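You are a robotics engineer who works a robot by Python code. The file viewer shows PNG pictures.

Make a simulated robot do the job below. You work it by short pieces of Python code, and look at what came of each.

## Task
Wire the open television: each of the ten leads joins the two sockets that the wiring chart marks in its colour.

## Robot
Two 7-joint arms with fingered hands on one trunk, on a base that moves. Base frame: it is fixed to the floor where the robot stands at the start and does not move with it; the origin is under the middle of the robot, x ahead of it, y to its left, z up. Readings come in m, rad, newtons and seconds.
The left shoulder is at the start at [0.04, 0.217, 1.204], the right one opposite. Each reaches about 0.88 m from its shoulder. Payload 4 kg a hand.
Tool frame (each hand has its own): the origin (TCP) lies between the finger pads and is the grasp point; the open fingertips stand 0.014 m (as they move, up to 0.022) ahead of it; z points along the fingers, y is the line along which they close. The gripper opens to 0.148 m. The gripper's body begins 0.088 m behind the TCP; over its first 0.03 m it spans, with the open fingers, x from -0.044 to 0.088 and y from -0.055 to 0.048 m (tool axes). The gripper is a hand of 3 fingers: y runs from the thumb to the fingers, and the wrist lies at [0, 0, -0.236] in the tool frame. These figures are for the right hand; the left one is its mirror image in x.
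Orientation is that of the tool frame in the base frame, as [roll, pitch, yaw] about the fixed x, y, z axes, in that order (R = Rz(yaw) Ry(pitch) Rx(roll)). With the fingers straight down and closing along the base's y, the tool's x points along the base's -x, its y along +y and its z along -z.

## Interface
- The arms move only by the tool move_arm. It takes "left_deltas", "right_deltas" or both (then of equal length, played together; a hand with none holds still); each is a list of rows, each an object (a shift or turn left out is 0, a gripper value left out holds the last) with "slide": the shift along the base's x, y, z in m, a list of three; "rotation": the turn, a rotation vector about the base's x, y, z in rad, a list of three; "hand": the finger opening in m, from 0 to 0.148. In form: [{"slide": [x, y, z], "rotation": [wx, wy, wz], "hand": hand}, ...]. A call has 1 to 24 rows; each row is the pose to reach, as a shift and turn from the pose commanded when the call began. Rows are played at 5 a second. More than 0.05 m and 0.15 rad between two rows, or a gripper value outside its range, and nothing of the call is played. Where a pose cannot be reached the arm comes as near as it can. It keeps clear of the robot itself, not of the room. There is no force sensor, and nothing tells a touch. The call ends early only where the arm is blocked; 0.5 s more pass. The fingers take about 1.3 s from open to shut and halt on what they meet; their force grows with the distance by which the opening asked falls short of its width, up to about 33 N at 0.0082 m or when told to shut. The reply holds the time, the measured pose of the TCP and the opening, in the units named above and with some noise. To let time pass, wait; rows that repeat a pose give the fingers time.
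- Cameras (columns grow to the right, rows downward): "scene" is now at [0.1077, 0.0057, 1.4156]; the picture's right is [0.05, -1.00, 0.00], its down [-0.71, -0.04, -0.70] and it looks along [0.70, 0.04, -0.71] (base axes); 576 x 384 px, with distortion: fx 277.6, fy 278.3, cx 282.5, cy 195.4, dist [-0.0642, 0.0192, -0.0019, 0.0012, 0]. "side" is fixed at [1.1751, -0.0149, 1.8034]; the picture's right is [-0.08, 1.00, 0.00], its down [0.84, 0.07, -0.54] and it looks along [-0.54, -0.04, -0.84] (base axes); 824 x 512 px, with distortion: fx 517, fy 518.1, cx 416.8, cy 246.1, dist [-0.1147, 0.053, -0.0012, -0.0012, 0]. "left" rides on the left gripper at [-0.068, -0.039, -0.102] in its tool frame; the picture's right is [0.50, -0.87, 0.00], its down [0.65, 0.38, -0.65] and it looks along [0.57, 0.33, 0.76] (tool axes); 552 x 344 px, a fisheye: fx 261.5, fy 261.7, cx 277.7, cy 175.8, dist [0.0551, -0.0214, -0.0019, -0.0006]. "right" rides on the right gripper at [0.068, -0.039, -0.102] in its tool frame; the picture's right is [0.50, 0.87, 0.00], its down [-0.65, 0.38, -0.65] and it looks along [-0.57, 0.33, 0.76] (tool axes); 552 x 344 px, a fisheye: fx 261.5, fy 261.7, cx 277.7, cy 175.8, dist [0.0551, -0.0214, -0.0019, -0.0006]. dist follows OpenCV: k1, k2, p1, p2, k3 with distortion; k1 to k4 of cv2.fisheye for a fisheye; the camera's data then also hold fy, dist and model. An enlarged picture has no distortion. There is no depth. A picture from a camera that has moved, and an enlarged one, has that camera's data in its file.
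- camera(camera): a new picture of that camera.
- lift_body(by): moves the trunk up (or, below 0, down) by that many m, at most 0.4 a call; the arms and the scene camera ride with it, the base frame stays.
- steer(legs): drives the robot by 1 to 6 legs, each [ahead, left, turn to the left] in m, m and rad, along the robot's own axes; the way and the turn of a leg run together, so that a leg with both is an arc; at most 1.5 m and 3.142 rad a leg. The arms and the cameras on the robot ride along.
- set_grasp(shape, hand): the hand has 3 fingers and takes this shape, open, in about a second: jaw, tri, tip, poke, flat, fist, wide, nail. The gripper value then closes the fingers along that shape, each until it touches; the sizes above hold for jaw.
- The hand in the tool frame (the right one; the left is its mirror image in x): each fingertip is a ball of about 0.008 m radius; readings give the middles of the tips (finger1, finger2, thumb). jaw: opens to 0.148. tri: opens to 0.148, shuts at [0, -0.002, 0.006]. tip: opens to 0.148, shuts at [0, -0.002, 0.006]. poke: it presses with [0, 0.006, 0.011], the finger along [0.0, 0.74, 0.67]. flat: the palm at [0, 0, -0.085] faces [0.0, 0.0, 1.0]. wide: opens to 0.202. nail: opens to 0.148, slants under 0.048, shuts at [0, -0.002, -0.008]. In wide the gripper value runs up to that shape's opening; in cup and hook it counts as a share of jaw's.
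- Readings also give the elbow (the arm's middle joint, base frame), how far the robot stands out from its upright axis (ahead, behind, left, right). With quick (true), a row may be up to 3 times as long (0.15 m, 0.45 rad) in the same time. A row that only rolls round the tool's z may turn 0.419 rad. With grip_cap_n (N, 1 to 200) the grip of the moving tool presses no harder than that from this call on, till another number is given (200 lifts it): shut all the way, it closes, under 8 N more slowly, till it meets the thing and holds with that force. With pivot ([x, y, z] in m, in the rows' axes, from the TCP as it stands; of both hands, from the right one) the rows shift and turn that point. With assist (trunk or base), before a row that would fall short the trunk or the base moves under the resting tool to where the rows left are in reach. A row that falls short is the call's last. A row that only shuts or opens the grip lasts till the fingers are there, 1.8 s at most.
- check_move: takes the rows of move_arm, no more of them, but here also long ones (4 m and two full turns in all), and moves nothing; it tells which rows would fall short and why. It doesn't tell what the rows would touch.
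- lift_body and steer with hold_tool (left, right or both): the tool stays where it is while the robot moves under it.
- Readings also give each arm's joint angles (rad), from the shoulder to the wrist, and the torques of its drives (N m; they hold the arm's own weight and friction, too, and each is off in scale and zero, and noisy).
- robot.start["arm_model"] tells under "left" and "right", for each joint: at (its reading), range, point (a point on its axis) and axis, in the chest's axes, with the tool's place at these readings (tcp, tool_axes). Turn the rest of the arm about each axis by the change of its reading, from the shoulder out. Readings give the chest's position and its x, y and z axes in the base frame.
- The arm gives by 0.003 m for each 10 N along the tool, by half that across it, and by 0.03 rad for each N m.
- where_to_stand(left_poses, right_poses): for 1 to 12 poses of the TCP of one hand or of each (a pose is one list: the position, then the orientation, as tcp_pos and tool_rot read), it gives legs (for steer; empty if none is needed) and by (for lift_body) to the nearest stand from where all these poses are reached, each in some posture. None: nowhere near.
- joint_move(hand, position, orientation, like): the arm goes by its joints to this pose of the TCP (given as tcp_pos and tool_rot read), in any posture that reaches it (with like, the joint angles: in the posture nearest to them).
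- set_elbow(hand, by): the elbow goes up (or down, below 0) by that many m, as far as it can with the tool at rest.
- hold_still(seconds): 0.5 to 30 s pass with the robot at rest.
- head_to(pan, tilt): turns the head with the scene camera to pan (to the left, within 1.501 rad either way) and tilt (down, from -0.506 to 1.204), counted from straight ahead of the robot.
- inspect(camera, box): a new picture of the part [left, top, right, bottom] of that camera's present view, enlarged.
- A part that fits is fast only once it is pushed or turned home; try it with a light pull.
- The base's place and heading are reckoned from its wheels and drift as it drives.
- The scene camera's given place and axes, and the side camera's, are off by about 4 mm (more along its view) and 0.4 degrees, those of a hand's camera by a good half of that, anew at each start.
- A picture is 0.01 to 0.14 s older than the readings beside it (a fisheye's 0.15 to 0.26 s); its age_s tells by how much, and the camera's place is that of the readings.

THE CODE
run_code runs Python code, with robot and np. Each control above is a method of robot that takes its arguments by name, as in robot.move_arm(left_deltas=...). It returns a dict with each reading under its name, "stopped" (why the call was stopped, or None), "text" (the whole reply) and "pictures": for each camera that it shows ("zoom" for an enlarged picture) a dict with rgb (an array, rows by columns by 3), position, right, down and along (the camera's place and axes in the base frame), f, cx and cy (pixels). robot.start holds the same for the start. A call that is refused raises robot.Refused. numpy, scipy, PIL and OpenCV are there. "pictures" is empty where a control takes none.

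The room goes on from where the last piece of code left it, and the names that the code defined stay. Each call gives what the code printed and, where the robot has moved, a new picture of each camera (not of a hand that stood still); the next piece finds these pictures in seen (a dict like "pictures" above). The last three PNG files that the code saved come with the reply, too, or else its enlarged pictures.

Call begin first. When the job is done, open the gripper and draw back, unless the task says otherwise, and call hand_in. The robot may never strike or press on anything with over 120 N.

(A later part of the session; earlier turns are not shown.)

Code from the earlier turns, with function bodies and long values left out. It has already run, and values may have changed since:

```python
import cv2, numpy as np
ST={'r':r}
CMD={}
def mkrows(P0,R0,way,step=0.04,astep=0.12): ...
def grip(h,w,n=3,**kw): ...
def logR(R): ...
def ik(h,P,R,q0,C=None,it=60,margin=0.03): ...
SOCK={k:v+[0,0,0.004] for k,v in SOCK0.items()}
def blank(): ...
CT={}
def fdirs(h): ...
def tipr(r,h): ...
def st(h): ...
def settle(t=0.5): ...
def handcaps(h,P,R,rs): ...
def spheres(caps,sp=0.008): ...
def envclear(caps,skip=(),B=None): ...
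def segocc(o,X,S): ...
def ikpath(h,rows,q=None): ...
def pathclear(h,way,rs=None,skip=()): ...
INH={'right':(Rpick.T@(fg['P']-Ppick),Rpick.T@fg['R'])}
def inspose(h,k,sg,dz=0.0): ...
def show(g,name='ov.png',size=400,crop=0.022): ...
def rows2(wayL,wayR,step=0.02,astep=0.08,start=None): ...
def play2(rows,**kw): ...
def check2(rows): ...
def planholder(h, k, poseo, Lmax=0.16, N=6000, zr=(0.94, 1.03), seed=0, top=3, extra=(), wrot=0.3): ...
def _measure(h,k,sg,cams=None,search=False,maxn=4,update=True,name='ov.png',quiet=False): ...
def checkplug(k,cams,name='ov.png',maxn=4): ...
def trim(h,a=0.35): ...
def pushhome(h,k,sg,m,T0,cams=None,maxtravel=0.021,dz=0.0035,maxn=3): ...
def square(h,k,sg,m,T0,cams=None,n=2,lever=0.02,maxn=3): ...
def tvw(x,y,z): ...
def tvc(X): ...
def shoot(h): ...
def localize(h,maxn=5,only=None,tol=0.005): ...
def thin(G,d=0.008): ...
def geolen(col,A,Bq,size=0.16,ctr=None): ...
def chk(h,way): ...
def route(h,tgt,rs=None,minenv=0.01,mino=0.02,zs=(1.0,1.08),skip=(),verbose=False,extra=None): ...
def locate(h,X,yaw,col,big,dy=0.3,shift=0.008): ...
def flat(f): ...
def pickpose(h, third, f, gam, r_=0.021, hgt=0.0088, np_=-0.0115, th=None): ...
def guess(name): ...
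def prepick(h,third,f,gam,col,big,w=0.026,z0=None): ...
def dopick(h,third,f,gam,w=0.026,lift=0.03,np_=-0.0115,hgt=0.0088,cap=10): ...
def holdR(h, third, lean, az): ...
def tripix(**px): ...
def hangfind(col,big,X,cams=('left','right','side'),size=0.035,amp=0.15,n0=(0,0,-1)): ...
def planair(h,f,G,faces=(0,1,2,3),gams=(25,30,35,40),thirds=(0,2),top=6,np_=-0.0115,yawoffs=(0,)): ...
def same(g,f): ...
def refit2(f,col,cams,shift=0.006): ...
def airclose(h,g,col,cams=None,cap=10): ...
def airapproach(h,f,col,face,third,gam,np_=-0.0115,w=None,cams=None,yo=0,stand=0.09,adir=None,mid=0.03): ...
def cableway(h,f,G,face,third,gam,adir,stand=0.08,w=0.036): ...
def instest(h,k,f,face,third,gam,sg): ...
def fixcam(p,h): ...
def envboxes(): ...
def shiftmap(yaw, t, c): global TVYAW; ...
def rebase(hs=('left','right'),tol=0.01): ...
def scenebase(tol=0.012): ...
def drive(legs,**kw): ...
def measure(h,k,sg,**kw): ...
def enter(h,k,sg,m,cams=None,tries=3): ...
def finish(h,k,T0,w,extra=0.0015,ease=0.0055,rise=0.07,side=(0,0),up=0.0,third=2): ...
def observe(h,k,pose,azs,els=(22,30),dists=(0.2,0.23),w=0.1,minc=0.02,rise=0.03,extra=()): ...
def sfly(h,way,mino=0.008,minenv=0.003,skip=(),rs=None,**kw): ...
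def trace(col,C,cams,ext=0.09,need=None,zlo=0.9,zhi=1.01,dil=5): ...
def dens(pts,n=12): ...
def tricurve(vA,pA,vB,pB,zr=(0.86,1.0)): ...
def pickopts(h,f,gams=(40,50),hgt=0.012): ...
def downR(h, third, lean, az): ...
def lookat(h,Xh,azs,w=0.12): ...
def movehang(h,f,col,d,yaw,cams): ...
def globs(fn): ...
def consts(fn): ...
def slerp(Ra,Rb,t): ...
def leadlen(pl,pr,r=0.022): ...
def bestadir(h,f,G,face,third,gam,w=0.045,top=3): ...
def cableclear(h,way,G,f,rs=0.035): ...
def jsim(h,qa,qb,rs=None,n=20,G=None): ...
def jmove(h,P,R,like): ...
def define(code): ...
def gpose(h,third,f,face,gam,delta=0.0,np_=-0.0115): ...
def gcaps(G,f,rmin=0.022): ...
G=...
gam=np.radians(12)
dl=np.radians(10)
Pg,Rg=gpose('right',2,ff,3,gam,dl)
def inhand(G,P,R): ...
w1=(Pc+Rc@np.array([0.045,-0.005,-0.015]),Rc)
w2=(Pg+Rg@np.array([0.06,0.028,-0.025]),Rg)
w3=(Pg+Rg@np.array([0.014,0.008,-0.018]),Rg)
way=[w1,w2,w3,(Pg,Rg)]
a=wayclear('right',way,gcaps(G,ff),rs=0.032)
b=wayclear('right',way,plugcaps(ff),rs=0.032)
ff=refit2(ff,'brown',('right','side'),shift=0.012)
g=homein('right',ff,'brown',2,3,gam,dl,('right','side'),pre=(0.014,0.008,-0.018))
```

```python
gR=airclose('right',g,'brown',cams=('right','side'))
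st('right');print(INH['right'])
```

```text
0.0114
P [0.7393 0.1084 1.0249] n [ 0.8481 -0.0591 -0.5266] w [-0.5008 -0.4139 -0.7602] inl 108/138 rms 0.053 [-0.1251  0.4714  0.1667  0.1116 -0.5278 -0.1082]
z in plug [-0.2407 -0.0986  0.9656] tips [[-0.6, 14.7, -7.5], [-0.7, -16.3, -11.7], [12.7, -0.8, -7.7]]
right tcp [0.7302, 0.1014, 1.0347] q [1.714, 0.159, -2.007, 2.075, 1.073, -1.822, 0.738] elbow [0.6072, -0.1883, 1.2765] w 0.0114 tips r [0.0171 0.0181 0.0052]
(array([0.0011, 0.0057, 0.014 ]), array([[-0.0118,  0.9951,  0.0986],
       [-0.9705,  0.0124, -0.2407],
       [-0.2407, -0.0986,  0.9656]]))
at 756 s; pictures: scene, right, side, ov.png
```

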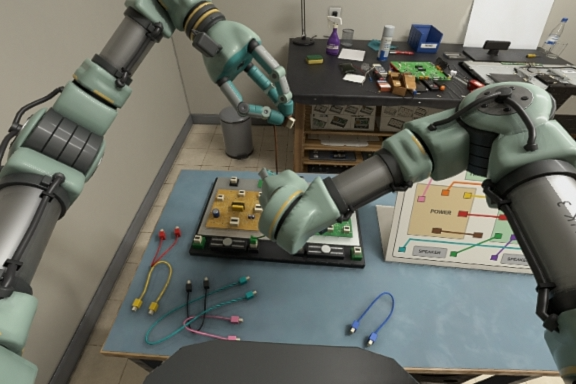

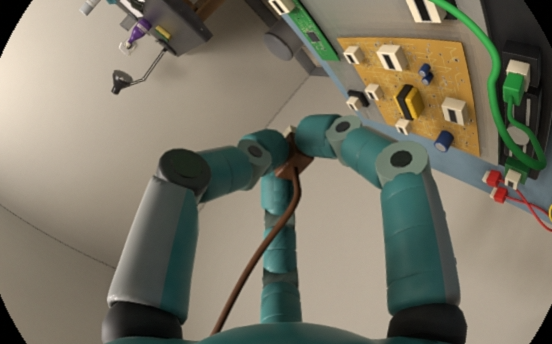

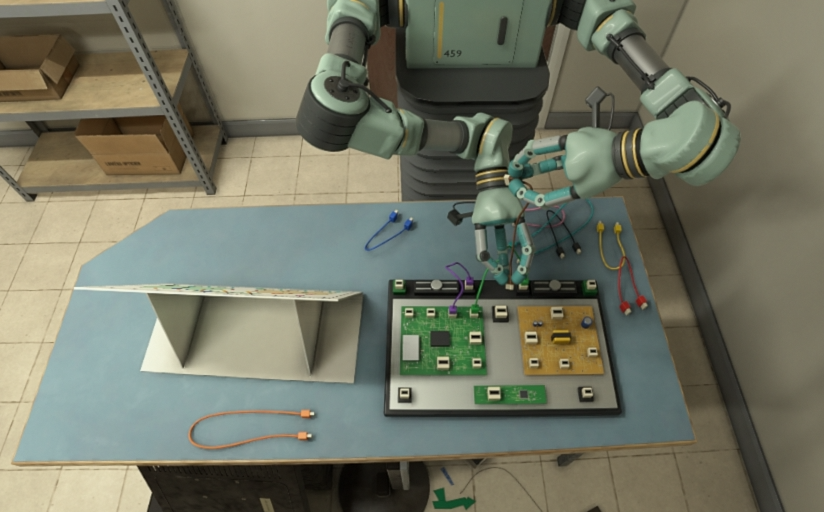

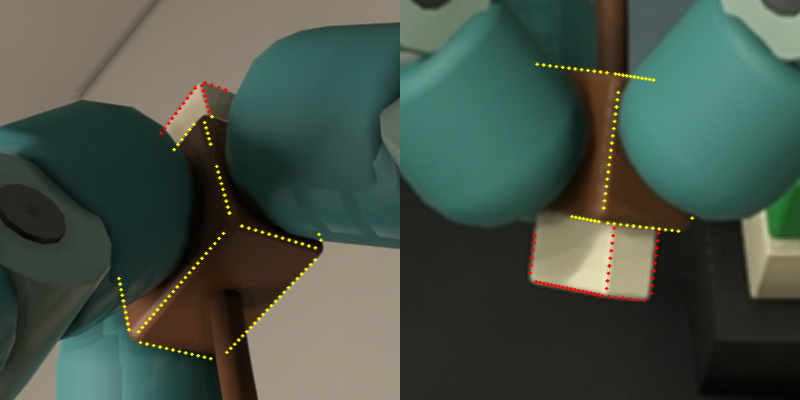

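```python
print(consts(planholder));print(consts(envboxes));print(consts(measure));print(consts(enter));print(consts(pushhome));print(consts(finish))
for sg in (1,-1):
    Pi,Ri=inspose('right','brown2',sg,0.016)
    qq,ok=ik('right',Pi,Ri,np.array(ST['r']['right_joint angles']))
    Ps_,Rs_=inspose('right','brown2',sg,0.0)
    print(sg,Pi.round(3),Ri[:,2].round(2),(Ri@fdirs('right')[2]).round(2),qq.round(2),ok,envclear(handcaps('right',Ps_,Rs_,tipr(ST['r'],'right')),skip=('brown2',)))
```

```text
[('planholder', ('OTHER', 'np', 'random', 'default_rng', 'TR', 'ST', 'tipr', 'envboxes', 'handcaps', 'ik', 'armcaps', 'list', 'spheres', 'backpt', 'SOCK', 'fingercaps', 'zeros', 'eye', 'range', 'uniform', 'r_', 'array', 'cos', 'sin', 'cv2', 'Rodrigues', 'normal', 'linalg', 'norm', 'CT', 'T', 'arcsin', 'abs', 'arctan2', 'min', 'segocc', 'append', 'logR', 'sort', 'envclear', 'capclear', 'ikpath', 'mkrows', 'MOD', 'print', 'degrees', 'len'), [None, 'r', '_joint angles', (0, 0, 0.002), (0, 0, 0.006), 3, 0, 6.283, 0.06, 2, 0.5, (2, 2), -0.3, 1, 0.75, -0.5, 0.3, 0.001, 0.012, 0.007, 100, ('key',), 300, ('B',), 0.025, 0.1, -1, 0.03, 'rng', 0.08, 'holder', 'vis %.4f el %.0f dist %.2f']), ('<genexpr>', ('segocc',), [None]), ('<lambda>', (), [None, 0])]
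[('envboxes', ('_envboxes', 'MAP'), [None, ('table', 'chart', 'chartbk'), 0, 1])]
[('measure', ('INH', '_measure', 'get'), [None, 'inl', 0.72, 'n', 'search', True])]
[('enter', ('range', 'HID', 'nudge', 'measure', 'np', 'abs', 'max', 'torq', 'force', 'print', 'go', 'CMD', 'settle'), [None, 0, (0, 0, 3.0), ('cams',), 3, 'e', 2, 0.7, 5, (0, 0, 2.5), 0.8, False, ('gain', 'rot'), (0, 0, -3.2), 0.001, 1.0, ('rot', 'step', 'gain'), ('cams', 'update'), '  F', -0.9, 0.9, 'entered', True, 1, (0, 0, 0.006), 0.002, ('step',)])]
[('pushhome', ('HID', 'min', 'max', 'go', 'CMD', 'settle', 'measure', 'force', 'torq', 'print', 'np', 'abs'), [None, 0, 0.002, 'e', 2, 'D', 5, 1000, 0.2, 0.001, 0.0012, ('step',), 0.7, ('cams', 'maxn'), '  travel %.1f', 'F', 0.15, 'a', 9, 24])]
[('finish', ('go', 'CMD', 'settle', 'print', 'force', 'torq', 'pinchmid', 'fdirs', 'np', 'linalg', 'norm', 'grip', 'rodr', 'cross', 'r_', 'trim', 'DONE', 'add', 'INH', 'pop'), [None, 0, 0.001, ('step',), 'last push', 2, 0.002, 0.013, 3, ('n',), (0, 0, 1), 0.003, 0.05, ('step', 'astep'), 4, 0.0, (0, 0, 0.016), 0.005, 0.3, (0, 0, 0.01), 0.012, 0.008, ('hand', 'step'), 0.7, 0.026, 0.5])]
1 [0.717 0.111 0.924] [ 0.25 -0.08 -0.97] [-0.97 -0.09 -0.24] [ 1.44  0.04 -1.66  1.4   1.78 -1.83  2.  ] True (0.0091, 'plug_green1')
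-1 [0.735 0.112 0.924] [-0.25  0.08 -0.97] [ 0.97  0.09 -0.24] [ 1.58 -0.11 -2.07  0.7   2.7  -1.64 -1.93] True (0.0051, 'plug_green1')
at 756 s; pictures: none, as the robot has not moved
```

```python
print(consts(tricurve),consts(shoot))
pR=robot.camera(camera='right')['pictures']['right'];pS=robot.camera(camera='side')['pictures']['side']
A=[(475,308),(476,297),(481,280),(489,265),(500,256),(510,247),(516,247),(521,257),(524,268),(524,282)]
Bq=[(438,0),(462,18),(485,40),(494,65),(495,100),(497,135),(505,158),(520,169),(537,168),(543,157),(530,140),(516,120),(513,100)]
GG=tricurve(pS,A,pR,Bq,zr=(0.89,1.02))
print(np.round(GG,3) if not isinstance(GG,tuple) else GG)
```

```text
[('tricurve', ('dens', 'ray', 'tri', 'min', 'append', 'print', 'np', 'round', 'tvc', 'array'), [None, 0, 2, 1, ('key',), 1000]), ('<lambda>', (), [None, 0])] [('shoot', ('settle', 'localize', 'pcam', 'spheres', 'allcaps', 'nowcaps', 'OTHER', 'PC', 'tvw', 'np', 'linalg', 'norm', 'proj', 'segocc', 'applyloc', 'fixcam', 'zoom', 'PV', 'append', 'float', 'print', 'round'), [None, 6, 0, 885, 'position', 0.3, 2, 0.68, 70, 482, 30, 290, 0.008, 1, 'ks', 'rms', 3])]
(475, 308) [ 46. -25. 899.] 21.12
(476, 297) [ 34. -29. 917.] 15.59
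(481, 280) [ 17. -31. 943.] 4.27
(489, 265) [ -6. -20. 958.] 0.17
(500, 256) [-15.  -1. 975.] 0.05
(510, 247) [-35.  20. 975.] 0.01
(516, 247) [-36.  32. 972.] 1.71
(521, 257) [-18.  41. 967.] 0.09
(524, 268) [-13.  52. 934.] 0.11
(524, 282) [  8.  53. 916.] 0.03
[[0.714 0.08  0.899]
 [0.703 0.075 0.917]
 [0.685 0.072 0.943]
 [0.662 0.081 0.958]
 [0.651 0.1   0.975]
 [0.629 0.119 0.975]
 [0.628 0.131 0.972]
 [0.645 0.141 0.967]
 [0.649 0.153 0.934]
 [0.67  0.155 0.916]]
at 756 s; pictures: none, as the robot has not moved
```

```python
LOOPS={}
LOOPS['green']=np.array([tvw(*p) for p in [(63,-48,912),(58,-46,928),(38,-38,938),(17,-31,945),(-6,-20,958),(-15,-1,975),(-35,20,975),(-33,32,972),(-18,41,967),(-13,52,934),(0,55,912)]])
LOOPS['purple']=np.array([tvw(*p) for p in [(63,-90,912),(60,-95,950),(40,-105,980),(10,-110,985),(-15,-90,970),(-5,-60,940),(0,-55,912)]])
define('''
def loopcaps(skip=()):
    return [(L[i],L[i+1],0.002) for c,L in LOOPS.items() if c not in skip for i in range(len(L)-1)]
def loopclear(h,P,R,rs=None):
    rs=tipr(ST['r'],h) if rs is None else [rs]*3
    hc=handcaps(h,P,R,rs)
    return {c:round(capclear(hc,[(L[i],L[i+1],0.002) for i in range(len(L)-1)]),3) for c,L in LOOPS.items()}
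''')
print(tvw(63,-48,912),SOCK['green1'])
k='brown2';sg=1
Pi,Ri=inspose('right',k,sg,0.016);print(loopclear('right',Pi,Ri),loopclear('right',*inspose('right',k,sg,0.0)))
H=planholder('left',k,(Pi,Ri),N=8000,Lmax=0.15,zr=(0.95,1.03),extra=loopcaps(),top=4)
print(H[0])
```

```text
[0.7327 0.0588 0.912 ] [0.7329 0.0586 0.8958]
{'green': 0.005, 'purple': 0.052} {'green': 0.004, 'purple': 0.048}
holder [0.7021 0.2303 0.9561] [ 0.2658 -0.8601 -0.4354] vis 0.0064 el 17 dist 0.25 [ 0.6267  0.6855 -0.4994  1.4951 -1.7308  1.4419  1.713 ]
holder [0.7018 0.2563 0.9611] [-0.1346 -0.8834 -0.4489] vis 0.0024 el 26 dist 0.29 [ 1.0203  0.5976 -0.8768  0.8948 -1.7226  2.0443  1.5222]
holder [0.6958 0.248  0.979 ] [ 0.2193 -0.9098 -0.3523] vis 0.0030 el 30 dist 0.28 [ 0.6309  0.676  -0.4173  1.4151 -1.6826  1.5949  2.2719]
holder [0.676  0.2463 0.9645] [ 0.288  -0.8976 -0.3336] vis 0.0034 el 32 dist 0.28 [ 0.4804  0.6745 -0.3069  1.5467 -1.7069  1.5079  2.6885]
(array([0.7021, 0.2303, 0.9561]), array([[ 0.9375,  0.2247,  0.2658],
       [ 0.3359, -0.384 , -0.8601],
       [-0.0912,  0.8956, -0.4354]]))
at 756 s; pictures: none, as the robot has not moved
```

```python
sg=-1
Pi,Ri=inspose('right',k,sg,0.016);print(loopclear('right',Pi,Ri),loopclear('right',*inspose('right',k,sg,0.0)))
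way=[(Pi+np.array([0,0,0.09]),Ri),(Pi,Ri)]
print(chk('right',way),pathclear('right',way,skip=(k,)))
for c in handcaps('right',*inspose('right',k,sg,0.0),tipr(ST['r'],'right'))[:9]: print(tvc(c[0]).round(),tvc(c[1]).round(),c[2])
H=planholder('left',k,(Pi,Ri),N=8000,Lmax=0.15,zr=(0.95,1.03),extra=loopcaps(),top=4)
blank()
```

```text
{'green': 0.003, 'purple': 0.041} {'green': -0.003, 'purple': 0.039}
right hand would fall short: row 2, 3 (row 2: the arm would meet the other arm; short by 0.012 m and 0.768 rad; another posture of the arm reaches the last pose; with assist the robot looks for a place from which the rows are in reach) {'ik': True, 'env': (0.015, 'plug_green1'), 'other': -0.0166, 'arm': (0.1578, 'chart'), 'q': array([ 1.53, -0.09, -1.91,  0.7 ,  2.58, -1.71, -1.87])}
[ 59. -10. 903.] [ 53. -28. 918.] 0.0085
[ 53. -28. 918.] [ 54. -43. 948.] 0.009
[ 54. -43. 948.] [ 72. -36. 994.] 0.011
[ 59.  21. 906.] [ 53.  36. 924.] 0.0085
[ 53.  36. 924.] [ 54.  45. 957.] 0.009
[ 54.  45. 957.] [  73.   28. 1001.] 0.011
[ 73.   5. 901.] [ 95.   4. 909.] 0.0085
[ 95.   4. 909.] [120.   2. 934.] 0.009
[120.   2. 934.] [126.  -4. 984.] 0.011
holder [0.7021 0.2303 0.9561] [ 0.2658 -0.8601 -0.4354] vis 0.0079 el 17 dist 0.25 [ 0.6267  0.6855 -0.4994  1.4951 -1.7308  1.4419  1.713 ]
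holder [0.6725 0.2394 0.9621] [ 0.2761 -0.7283 -0.6272] vis 0.0068 el 25 dist 0.27 [ 0.6531  0.7994 -0.5679  1.7484 -1.9319  1.443   2.2232]
holder [0.6583 0.1508 1.0288] [ 0.2167 -0.3725 -0.9024] vis 0.0071 el 50 dist 0.28 [ 1.1993  0.6333 -1.0359  1.9845 -2.3538  1.8391  2.7797]
holder [0.6692 0.2009 0.9942] [ 0.4994 -0.5724 -0.6503] vis 0.0080 el 30 dist 0.25 [ 0.6819  0.8218 -0.6639  2.1058 -2.3363  1.3131  2.5879]
at 756 s; pictures: scene, side, blank.png
```

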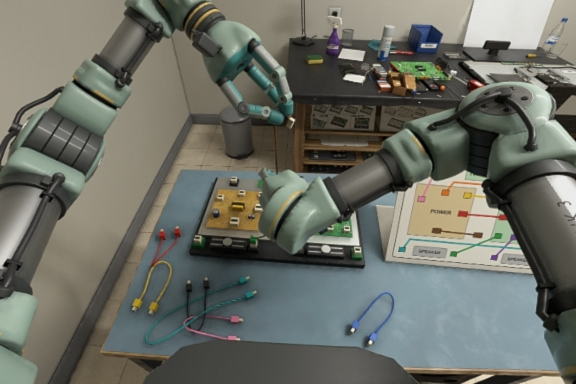

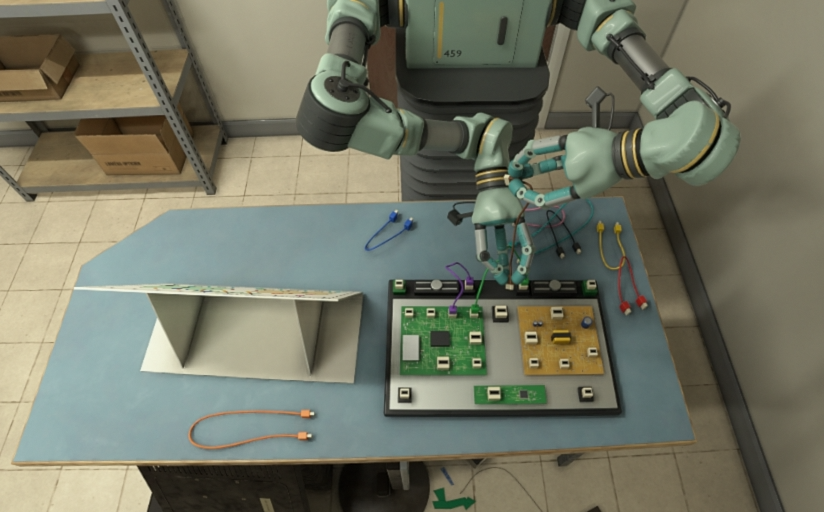

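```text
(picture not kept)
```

```python
print(type(CT),CT['left']);print(consts(segocc),consts(spheres),consts(ikpath))
S=spheres(handcaps('left',np.zeros(3),np.eye(3),[0.01]*3));print(type(S),np.shape(S) if not isinstance(S,tuple) else [np.shape(x) for x in S])
print(segocc(np.array([0.3,0,0.]),np.array([0.3,0.3,0.]),S),segocc(np.array([0.3,0,-0.12]),np.array([-0.3,0,-0.12]),S))
o=ikpath('left',mkrows(*CMD['left'],[(CMD['left'][0]+0.02,CMD['left'][1])]));print(type(o),o)
```

```text
<class 'dict'> (array([-0.0686, -0.0398, -0.1039]), array([[ 0.4997,  0.6549,  0.5669],
       [-0.8662,  0.3786,  0.3261],
       [-0.0011, -0.654 ,  0.7565]]))
[('segocc', ('np', 'linalg', 'norm', 'clip', 'float', 'min'), [None, 3, 0.02, 1, ('axis',)])] [('spheres', ('np', 'linalg', 'norm', 'max', 'int', 'append', 'c_', 'linspace', 'full', 'vstack'), [None, 0.002, 1, 0.5, 2, 0])] [('ikpath', ('np', 'array', 'ST', 'ik', 'append'), [None, 'r', '_joint angles', 25, ('it',), False, True])]
<class 'numpy.ndarray'> (78, 4)
0.25197821234487333 -0.048
<class 'tuple'> ([array([ 1.6009,  0.3438, -0.9314,  1.0272, -1.8117,  2.2788,  2.318 ])], True)
at 756 s; pictures: none, as the robot has not moved
```

```python
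define('''
GAP={}
def gapdir(h,opp):
    return -fdirs(h)[opp]
def leadlen2(pl,pr):
    """length needed, passing each hand's finger gap"""
    pts={};L=0
    for h,p in (('left',pl),('right',pr)):
        b=backpt(h,*p);gd=p[1]@gapdir(h,GAP[h]);g=p[0]+gd*0.024+p[1][:,2]*-0.026
        pts[h]=(b,g,gd);L+=np.linalg.norm(g-b)*1.1
    d=pts['right'][1]-pts['left'][1];D=np.linalg.norm(d);u=d/D;L+=D;ths=[]
    for h,s in (('left',1),('right',-1)):
        t=np.arccos(np.clip(pts[h][2]@u*s,-1,1));L+=0.03*(t-np.sin(t));ths.append(t)
    return L,max(ths)
def planhold(h,k,poseo,N=8000,Lmax=0.19,zr=(0.95,1.04),dr=(0.07,0.17),pref=None,wrot=0.3,top=4,seed=0,elmax=42,azr=(0,360),minenv=0.02,thmax=2.0,q0=None):
    rng=np.random.default_rng(seed);o=OTHER[h];rs=tipr(ST['r'],h);B=envboxes()
    oc=handcaps(o,*poseo,tipr(ST['r'],o));qo,ok=ik(o,*poseo,np.array(ST['r'][o+'_joint angles']));oc=oc+armcaps(o,qo)
    So=spheres(oc);X=SOCK[k];T=[X+np.array([0,0,0.002]),X+np.array([0,0,0.007])]
    own=spheres(handcaps(h,np.zeros(3),np.eye(3),rs)[:9]);LC=loopcaps();cand=[]
    pref=CMD[h][1] if pref is None else pref
    nb=[(SOCK[s]+np.array([0,0,0.002]),SOCK[s]+np.array([0,0,0.012]),0.009) for s in DONE]
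    if nb: So=np.vstack([So,spheres(nb)])
    for i in range(N):
        az=np.radians(rng.uniform(*azr));d=rng.uniform(*dr);P=np.r_[X[:2]+d*np.array([np.cos(az),np.sin(az)]),rng.uniform(*zr)]
        la=az+rng.normal()*0.6;ln=rng.uniform(0.3,1.2);z=-np.array([np.cos(la)*np.sin(ln),np.sin(la)*np.sin(ln),np.cos(ln)])
        x=np.cross([0,0,1],z);x/=np.linalg.norm(x);R=np.c_[x,np.cross(z,x),z]@Rz(rng.uniform(0,6.283))
        C=P+R@CT[h][0];v=(R@CT[h][1]).T@(X-C);dist=np.linalg.norm(v);el=np.degrees(np.arcsin((C[2]-X[2])/dist))
        if el>elmax or el<12 or dist>0.3 or abs(np.arctan2(v[0],v[2]))>0.8 or not -0.52<np.arctan2(v[1],v[2])<0.3: continue
        ps={h:(P,R),o:poseo};L,th=leadlen2(ps['left'],ps['right'])
        if L>Lmax or th>thmax: continue
        vis=min(min(segocc(CT[h][0],R.T@(t-P),own) for t in T)-0.004,min(segocc(C,t,So) for t in T),0.008)
        if vis<0.002: continue
        sc=vis*100-wrot*np.linalg.norm(logR(R@pref.T))-0.01*max(el-25,0)-2*(dist-0.2)-0.2*max(th-1.2,0)
        cand.append((sc,P,R,vis,el,dist,L,th))
    cand.sort(key=lambda c:-c[0]);out=[];q0=np.array(ST['r'][h+'_joint angles']) if q0 is None else q0
    for c in cand[:400]:
        P,R=c[1:3];hc=handcaps(h,P,R,rs)
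        if envclear(hc,B=B)[0]<minenv or capclear(hc,oc)<0.02 or (LC and capclear(hc,LC)<0.008): continue
        qs,ok=ikpath(h,mkrows(*CMD[h],[(P,R)],step=0.1,astep=0.3),q=q0.copy())
        if not ok: continue
        q=qs[-1];ac=armcaps(h,q)
        if envclear(ac,B=B)[0]<0.04 or capclear(ac,oc)<0.03: continue
        if min((q-MOD[h]['rng'][:,0]).min(),(MOD[h]['rng'][:,1]-q).min())<0.08: continue
        print('hold',tvc(P).round(),R[:,2].round(2),'vis %.4f el %.0f dist %.2f L %.3f th %.0f'%(c[3],c[4],c[5],c[6],np.degrees(c[7])),'rot %.0f'%np.degrees(np.linalg.norm(logR(R@pref.T))),q.round(2));out.append((P,R))
        if len(out)>=top: break
    if not out: print('no holder of',len(cand))
    return out
''')
GAP.update(left=0,right=0)
print('now',leadlen2(CMD['left'],CMD['right']))
for s_ in (1,-1):
    p_=inspose('left','brown1',s_,0.016);print(s_,(p_[1]@fdirs('left')[0]).round(2),ik('left',*p_,np.array(ST['r']['left_joint angles'])))
import time;t0=time.time()
H=planhold('left',k,(Pi,Ri),N=20000,azr=(30,180),pref=inspose('left','brown1',1,0.016)[1]);print(time.time()-t0)
```

```text
now (np.float64(0.2584869044149912), np.float64(0.7946348842620908))
1 [-0.04  0.95 -0.32] (array([ 1.3016,  0.6289, -1.3804,  1.4209, -2.0233,  1.6135, -0.3218]), True)
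-1 [ 0.04 -0.95 -0.32] (array([ 1.4309,  0.2857, -1.6146,  1.3551, -2.6076,  2.1645,  2.876 ]), True)
hold [ 81.  94. 957.] [-0.12 -0.75 -0.65] vis 0.0063 el 24 dist 0.23 L 0.180 th 79 rot 31 [ 1.18  0.51 -1.11  0.95 -1.71  1.82 -0.94]
hold [ 67. 112. 960.] [-0.19 -0.72 -0.67] vis 0.0068 el 18 dist 0.24 L 0.188 th 66 rot 44 [ 1.21  0.52 -1.14  0.92 -1.75  1.94 -0.36]
hold [ 80.  98. 968.] [-0.2  -0.62 -0.76] vis 0.0060 el 26 dist 0.24 L 0.180 th 72 rot 29 [ 1.3   0.46 -1.25  0.91 -1.8   1.93 -0.55]
hold [ 46. 104. 958.] [-0.2  -0.62 -0.76] vis 0.0049 el 23 dist 0.23 L 0.180 th 57 rot 33 [ 1.21  0.57 -1.19  1.15 -1.8   1.87 -0.31]
3.943204641342163
at 756 s; pictures: none, as the robot has not moved
```

```python
define('''
def ev(rows,skip=()):
    e=eval2(rows,skip=skip);LL=[leadlen2(r['left'],r['right']) for r in rows] if all(h in INH for h in ('left','right')) else [(0,0)]
    e['L']=round(float(max(l[0] for l in LL)),3);e['th']=round(float(np.degrees(max(l[1] for l in LL))))
    LC=loopcaps();e['loops']=round(min(capclear(handcaps(h,*r[h],tipr(ST['r'],h)),LC) for r in rows[::2]+rows[-1:] for h in ('left','right')),3)
    return e
def slerp(Ra,Rb,t):
    return cv2.Rodrigues(logR(Rb@Ra.T)*t)[0]@Ra
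''')
Ph,Rh=H[1];RL0=CMD['left'][1];RR0=CMD['right'][1];up=np.array([0,0,1.])
print(np.degrees(np.linalg.norm(logR(Rh@RL0.T))),np.degrees(np.linalg.norm(logR(Ri@RR0.T))))
wL=[(np.array([0.70,0.17,1.17]),slerp(RL0,Rh,0.3)),(np.array([0.715,0.22,1.09]),slerp(RL0,Rh,0.7)),(Ph+up*0.08,Rh),(Ph+up*0.025,Rh)]
wR=[(np.array([0.73,0.10,1.04]),slerp(RR0,Ri,0.15)),(np.array([0.735,0.105,1.035]),slerp(RR0,Ri,0.6)),(Pi+up*0.09,Ri),(Pi+up*0.025,Ri)]
rows=rows2(wL,wR,step=0.012,astep=0.07);print(len(rows),ev(rows));print(check2(rows)[0])
print([round(leadlen2(r['left'],r['right'])[0],3) for r in rows[::4]])
blank()
```

```text
129.78404867498446 89.9941644906944
39 {'env': (0.0347, 'plug_green1'), 'hands': 0.0348, 'dist': 0.193, 'arm': (0.1621, 'chart'), 'body': 0.109, 'ikleft': True, 'qleft': array([ 1.24,  0.53, -1.14,  0.96, -1.75,  1.96, -0.33]), 'ikright': True, 'qright': array([ 1.57, -0.08, -1.87,  0.73,  2.59, -1.76, -1.82]), 'L': 0.253, 'th': 78, 'loops': 0.016}
every row is in reach
[np.float64(0.253), np.float64(0.236), np.float64(0.233), np.float64(0.229), np.float64(0.224), np.float64(0.219), np.float64(0.209), np.float64(0.195), np.float64(0.183), np.float64(0.186)]
at 756 s; pictures: scene, side, blank.png
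```

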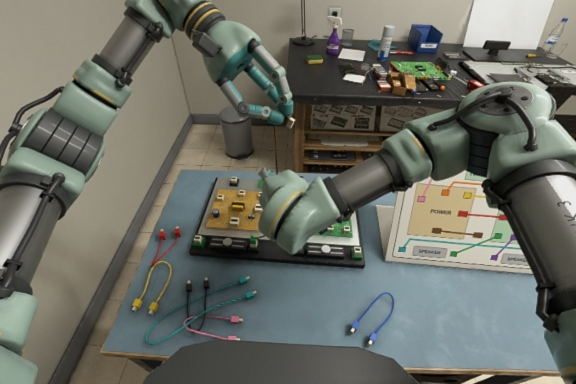

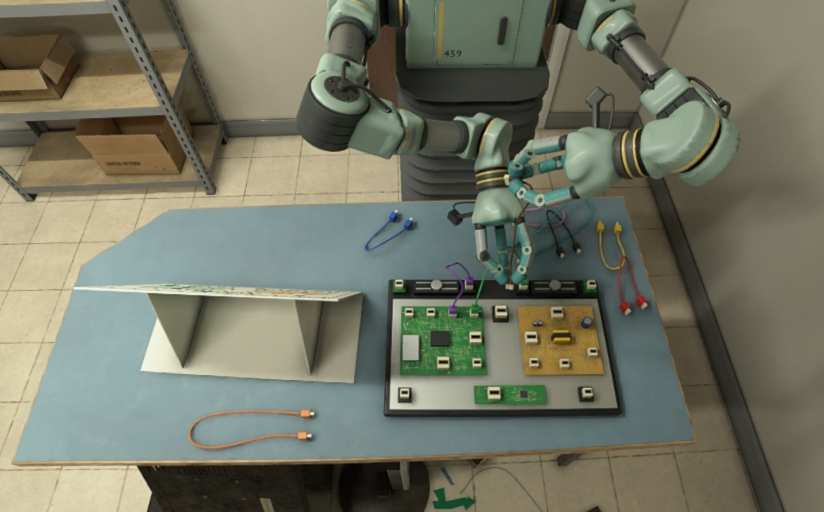

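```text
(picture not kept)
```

```python
wL[0]=(np.array([0.70,0.17,1.15]),slerp(RL0,Rh,0.3));wL[1]=(np.array([0.715,0.215,1.07]),slerp(RL0,Rh,0.7))
rows=rows2(wL,wR,step=0.012,astep=0.07);e=ev(rows);print(e)
if e['hands']>0.015 and e['env'][0]>0.015 and check2(rows)[0].startswith('every'):
    print(play2(rows));settle(0.5);st('left');st('right')
```

```text
{'env': (0.0347, 'plug_green1'), 'hands': 0.0293, 'dist': 0.192, 'arm': (0.1621, 'chart'), 'body': 0.109, 'ikleft': True, 'qleft': array([ 1.24,  0.53, -1.14,  0.96, -1.75,  1.96, -0.33]), 'ikright': True, 'qright': array([ 1.57, -0.08, -1.87,  0.73,  2.59, -1.76, -1.82]), 'L': 0.251, 'th': 81, 'loops': 0.016}
True
left tcp [0.7249, 0.2181, 0.9854] q [1.237, 0.55, -1.143, 0.997, -1.737, 1.946, -0.3] elbow [0.4898, 0.4308, 1.1447] w 0.0069 tips r [0.0045 0.0145 0.0106]
right tcp [0.7347, 0.1124, 0.9489] q [1.506, -0.047, -1.681, 0.778, 2.433, -1.859, -1.714] elbow [0.5965, -0.1119, 1.2134] w 0.0112 tips r [0.0177 0.0171 0.0052]
at 767 s; pictures: scene, right, left, side
```

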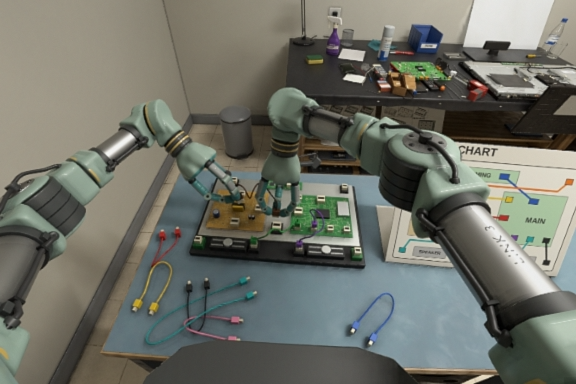

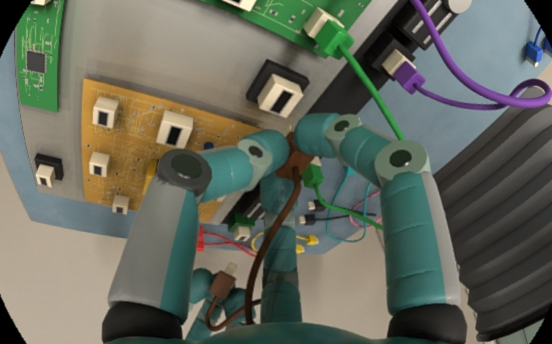

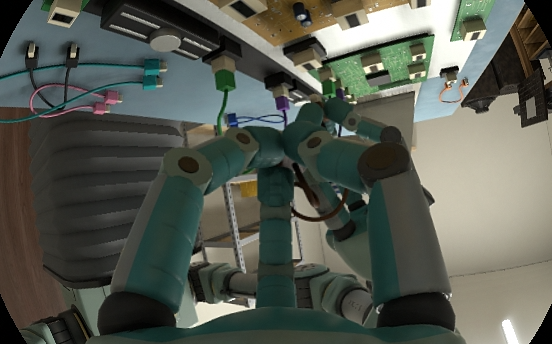

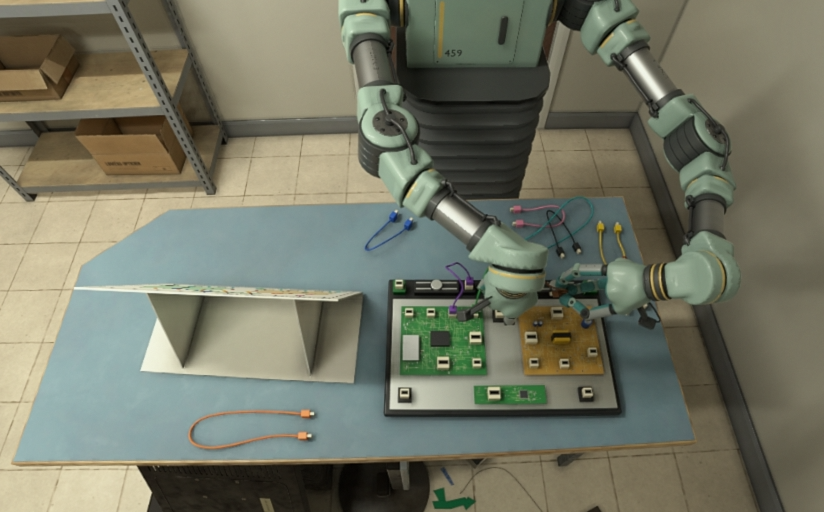

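```python
rows=rows2([(Ph,Rh)],[(Pi,Ri)],step=0.005,astep=0.07);print(ev(rows))
play2(rows);settle(0.6);trim('right')
print(consts(_measure))
m=measure('right',k,sg,search=True)
```

```text
{'env': (0.0129, 'brown2'), 'hands': 0.0361, 'dist': 0.103, 'arm': (0.1541, 'chart'), 'body': 0.319, 'ikleft': True, 'qleft': array([ 1.21,  0.52, -1.16,  0.91, -1.74,  1.93, -0.37]), 'ikright': True, 'qright': array([ 1.46, -0.08, -1.68,  0.69,  2.4 , -1.84, -1.78]), 'L': 0.188, 'th': 66, 'loops': 0.002}
[('_measure', ('DIM', 'BIG', 'OTHER', 'localize', 'truepose', 'INH', 'view', 'append', 'applyloc', 'tcpof', 'dict', 'findheld', 'fitplug', 'plugerr', 'print', 'np', 'round', 'abs', 'max', 'Rz', 'TVYAW', 'T', 'degrees', 'logR', 'linalg', 'norm', 'values', 'len', 'save', 'hstack', 'zip', 'overlay', 'slotpoly'), [None, -1, 0, 1, 2, 0.008, 0.0, 0.026, ('P', 'R', 'D'), 0.15, 0.004, 0.0002, ('amp', 'shift', 'voff'), (1.5, 1, 0.7, 0.5, 0.4), ('rngs', 'voff', 'prior'), 'views', 'e', 'a', 'tip', 'rot', 'inl %d/%d', 'inl', 'n', 'offs', 1000, 'in hand', 'P', 'R', 'creep', 'ks', (0, 255, 0), 450, ('extra', 'size'), 'L']), ('<lambda>', ('np', 'r_', 'logR', 'T'), [None, 0.002, 0.05])]
P [0.7258 0.1131 0.9093] n [-0.0179  0.0401 -0.9991] w [ 0.0828 -0.9956 -0.0414] inl 108/123 rms 0.055 [-0.0181 -0.0161 -0.0056  0.0179  0.0157  0.0016]
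tip [0.05 2.04 5.55] rot [2.4 0.8 0.4] inl 108/123 offs 0.02 in hand [-0.23  0.21 -1.59] [2.6 1.  0.3] creep 1.7 [4, 4]
at 769 s; pictures: scene, right, left, side, ov.png
```

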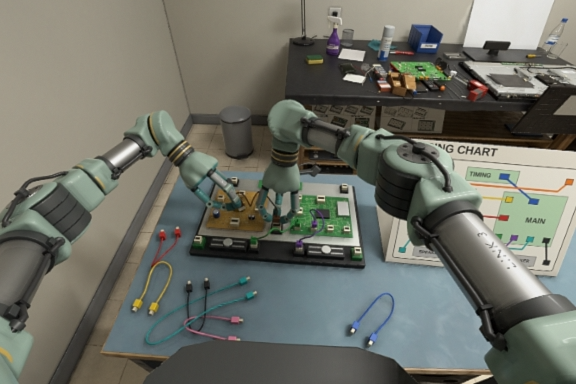

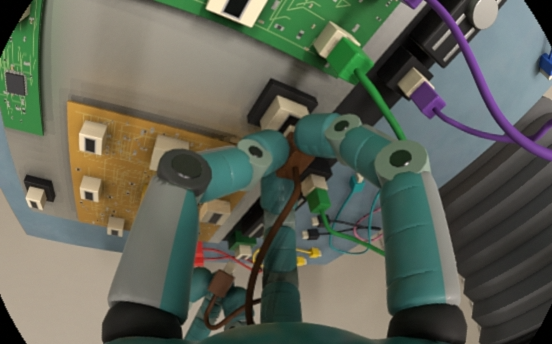

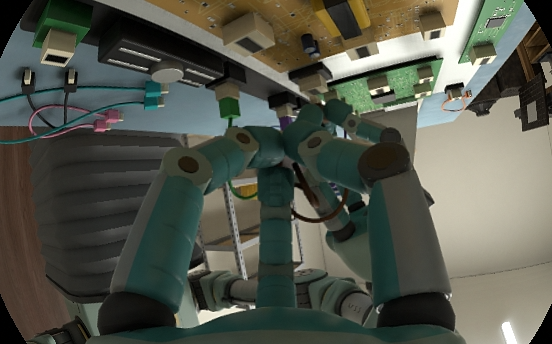

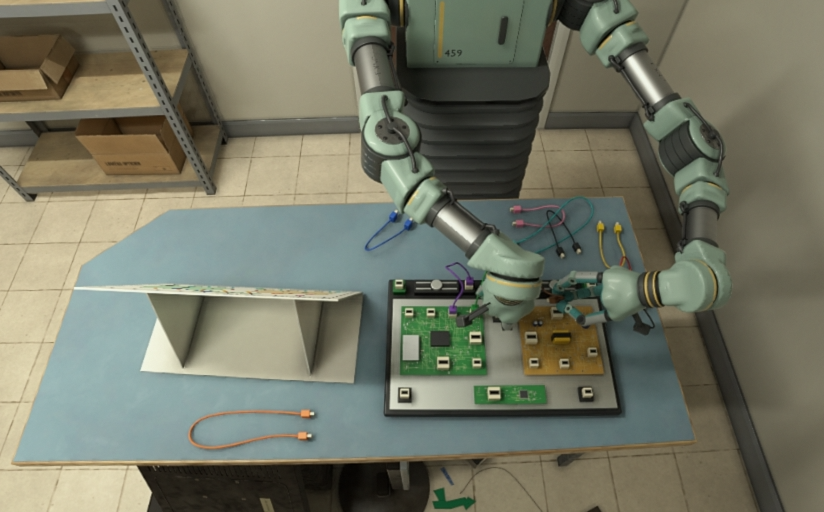

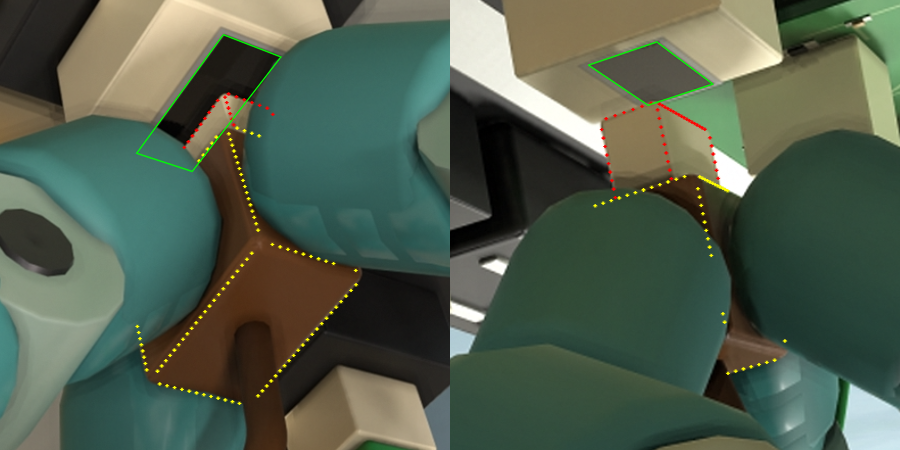

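```python
m,T0,ok=enter('right',k,sg,m);print(ok)
```

```text
tip [-0.39 -0.03  3.38] rot [ 0.4  0.3 -0.4] inl 117/132 offs 0.03 in hand [ 0.    0.02 -0.04] [-0.   0.  -0.2] creep 2.2 [4, 4]
tip [ 0.06  0.13 -1.47] rot [ 1.2  3.  -0.4] inl 93/110 offs 0.04 in hand [-0.36 -0.27  0.66] [ 0.8  2.7 -0. ] creep 2.7 [4, 4]
  F [ 0.3 -0.2  2.7]
entered
True
at 777 s; pictures: scene, right, side, ov.png
```

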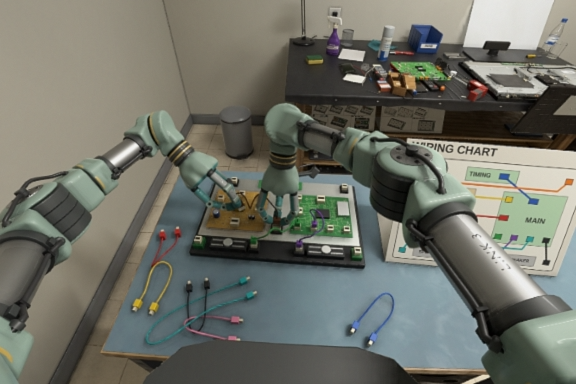

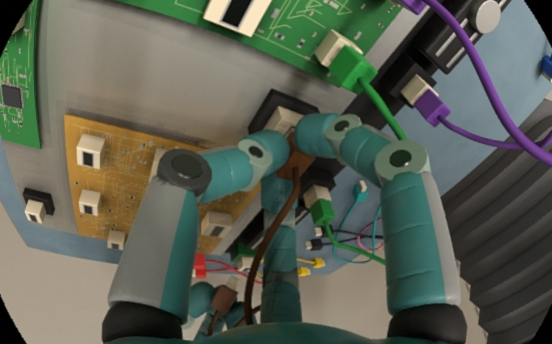

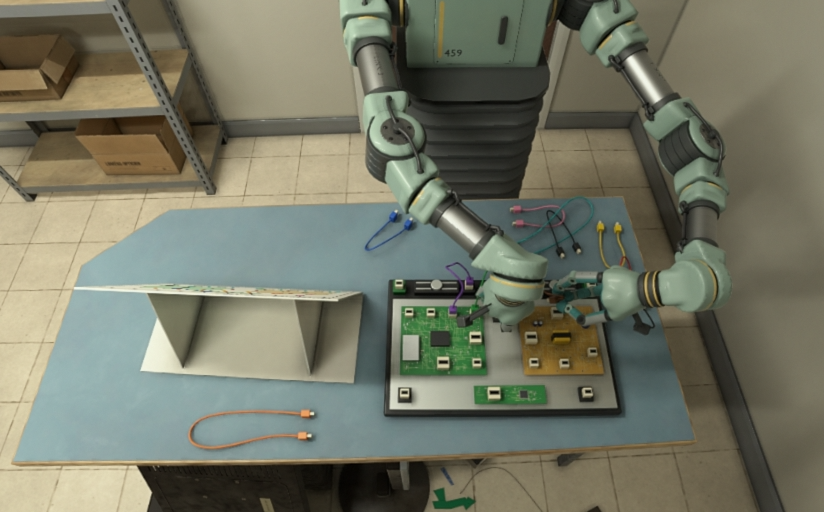

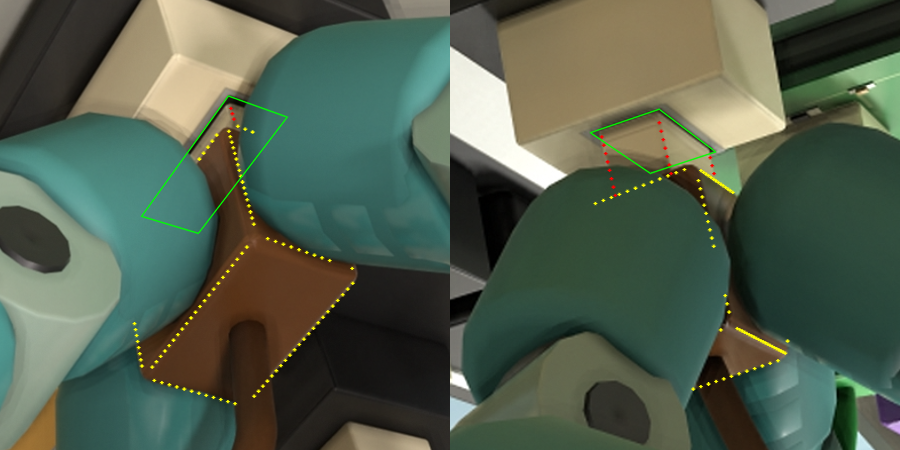

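```python
m,F=pushhome('right',k,sg,m,T0)
```

```text
tip [-0.03  0.58 -2.23] rot [ 1.9  4.3 -0.4] inl 87/94 offs 0.07 in hand [-0.87  0.09  1.22] [ 1.6  4.  -0.1] creep 0.2 [3, 3]
  travel 3.5 F [-0.  -1.6  6.6]
tip [ 0.33  0.05 -3.77] rot [ 1.6  4.  -0.6] inl 84/90 offs 0.25 in hand [ 0.1  -0.27  0.94] [-0.4 -0.2 -0.2] creep 0.9 [3, 3]
  travel 7.0 F [ 0.8 -1.7  8.9]
tip [-0.08  0.56 -7.67] rot [ 2.3  3.6 -0.8] inl 82/84 offs 0.08 in hand [-0.48  0.28  0.39] [ 0.8 -0.5 -0.1] creep 1.4 [3, 3]
  travel 10.5 F [ 1.8 -2.3  8.6]
tip [-0.39  0.58 -7.86] rot [ 1.9  4.7 -0.9] inl 66/71 offs 0.05 in hand [-0.84  0.07  1.04] [-0.5  1.1 -0. ] creep 1.9 [3, 3]
  travel 13.0 F [ 2.1 -0.3 10.8]
at 789 s; pictures: scene, right, side, ov.png
```

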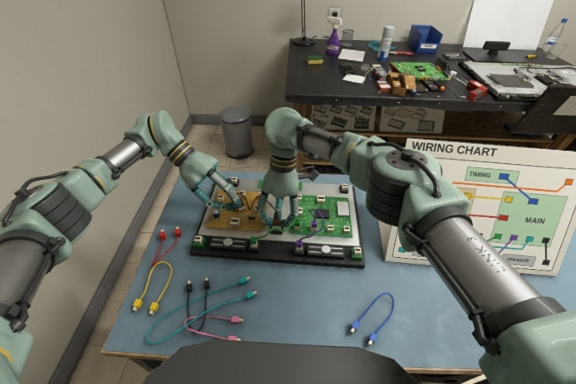

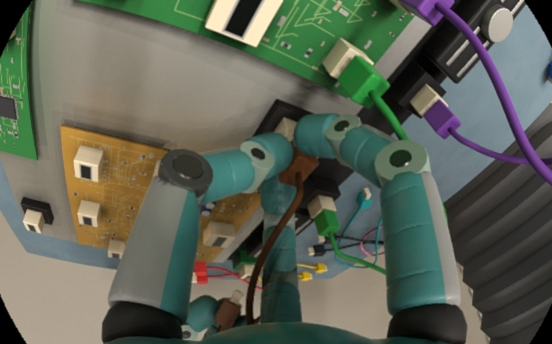

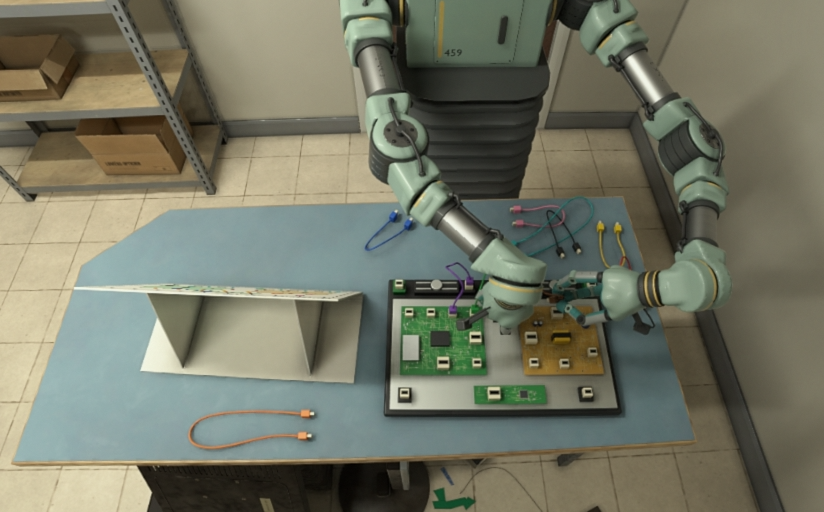

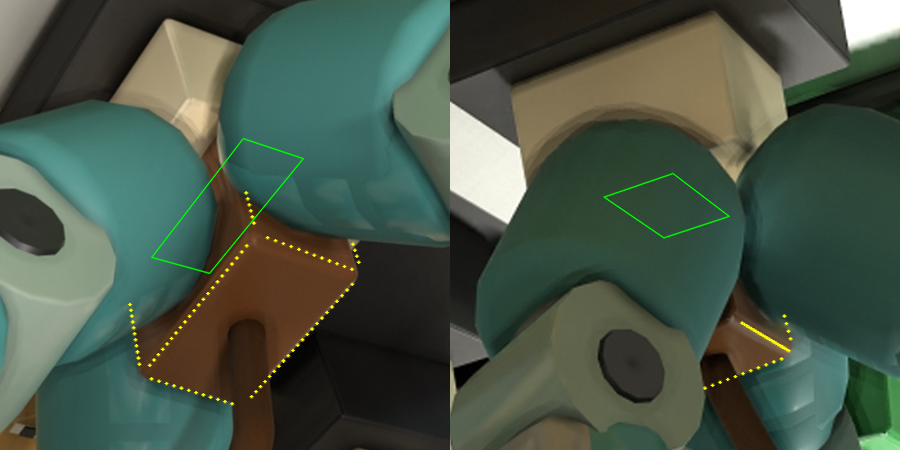

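```python
print(consts(square))
o=square('right',k,sg,m,T0);m=o[0] if isinstance(o,tuple) else o;st('right')
```

```text
[('square', ('HID', 'range', 'np', 'abs', 'max', 'radians', 'Rz', 'TVYAW', 'CMD', 'cv2', 'Rodrigues', 'INH', 'r_', 'clip', 'cross', 'go', 'settle', 'measure', 'print', 'force', 'torq'), [None, 0, 'a', 1.8, 0.7, 1, 2, 0.004, 'e', -1, 0.001, (1, 1, 0), (0, 0, 0.008), 0.02, ('step', 'astep'), ('cams', 'maxn'), '  F'])]
tip [-0.21  0.53 -8.15] rot [ 1.5  1.6 -0.3] inl 73/79 offs 0.05 in hand [0.17 0.11 0.19] [ 1.2  0.5 -0.4] creep 1.7 [3, 3]
  F [ 2.2 -0.6 12.1]
right tcp [0.7355, 0.1118, 0.9068] q [1.452, -0.056, -1.712, 0.827, 2.269, -1.759, -1.698] elbow [0.5967, -0.1071, 1.1935] w 0.0114 tips r [0.0162 0.0161 0.0025]
at 792 s; pictures: scene, right, side, ov.png
```

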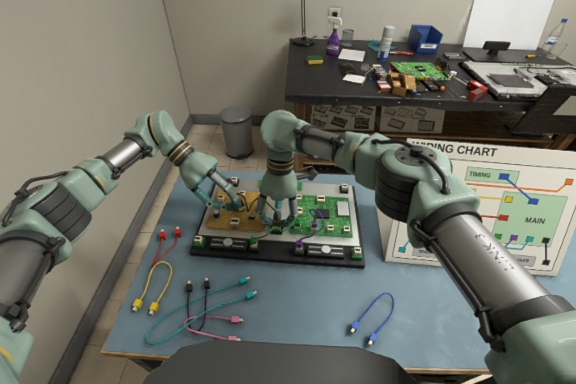

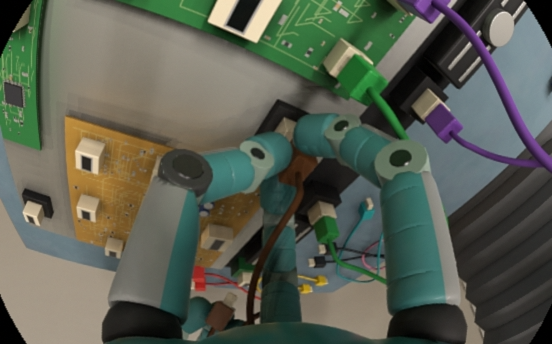

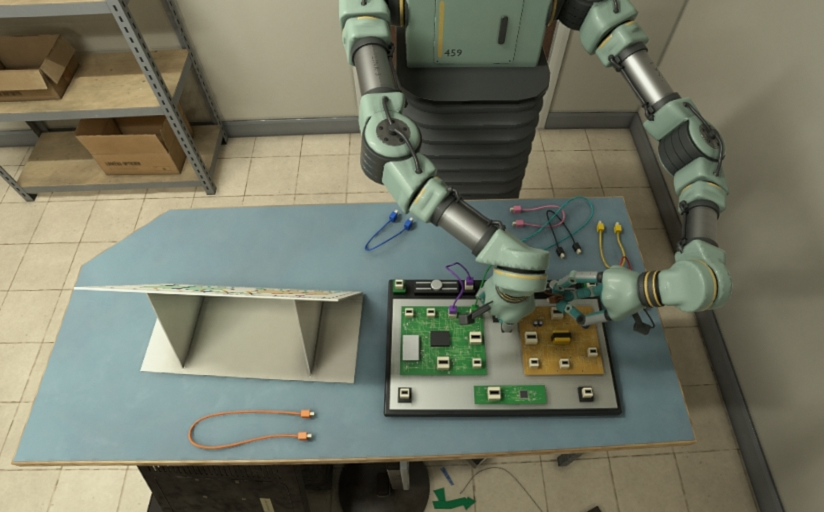

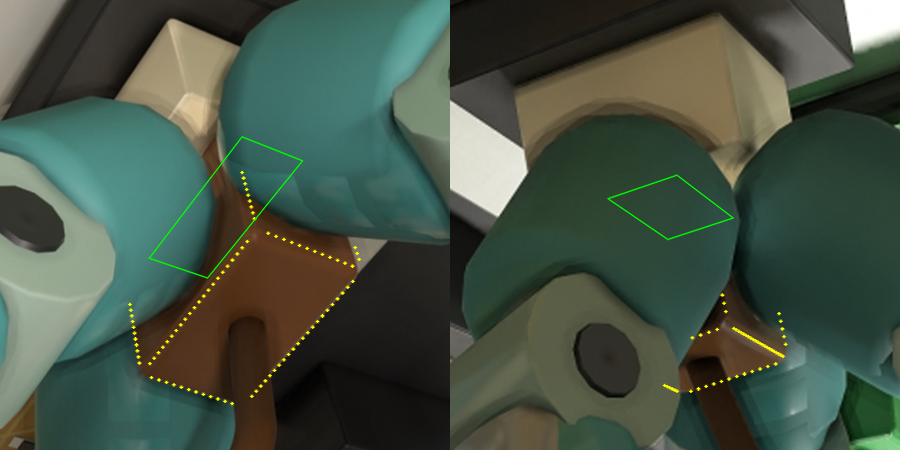

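```python
finish('right',k,T0,0.028,extra=0.001,rise=0.09,third=2)
GAP.pop('right',None)
checkplug(k,('left','right'))
```

```text
last push [ 2.3 -1.  11.7]
brown2 gap -0.06 mm [-0.04  0.13 -8.26] [-0.1 -0.3  1.1] inl 163/179
at 803 s; pictures: scene, right, side, ov.png
```

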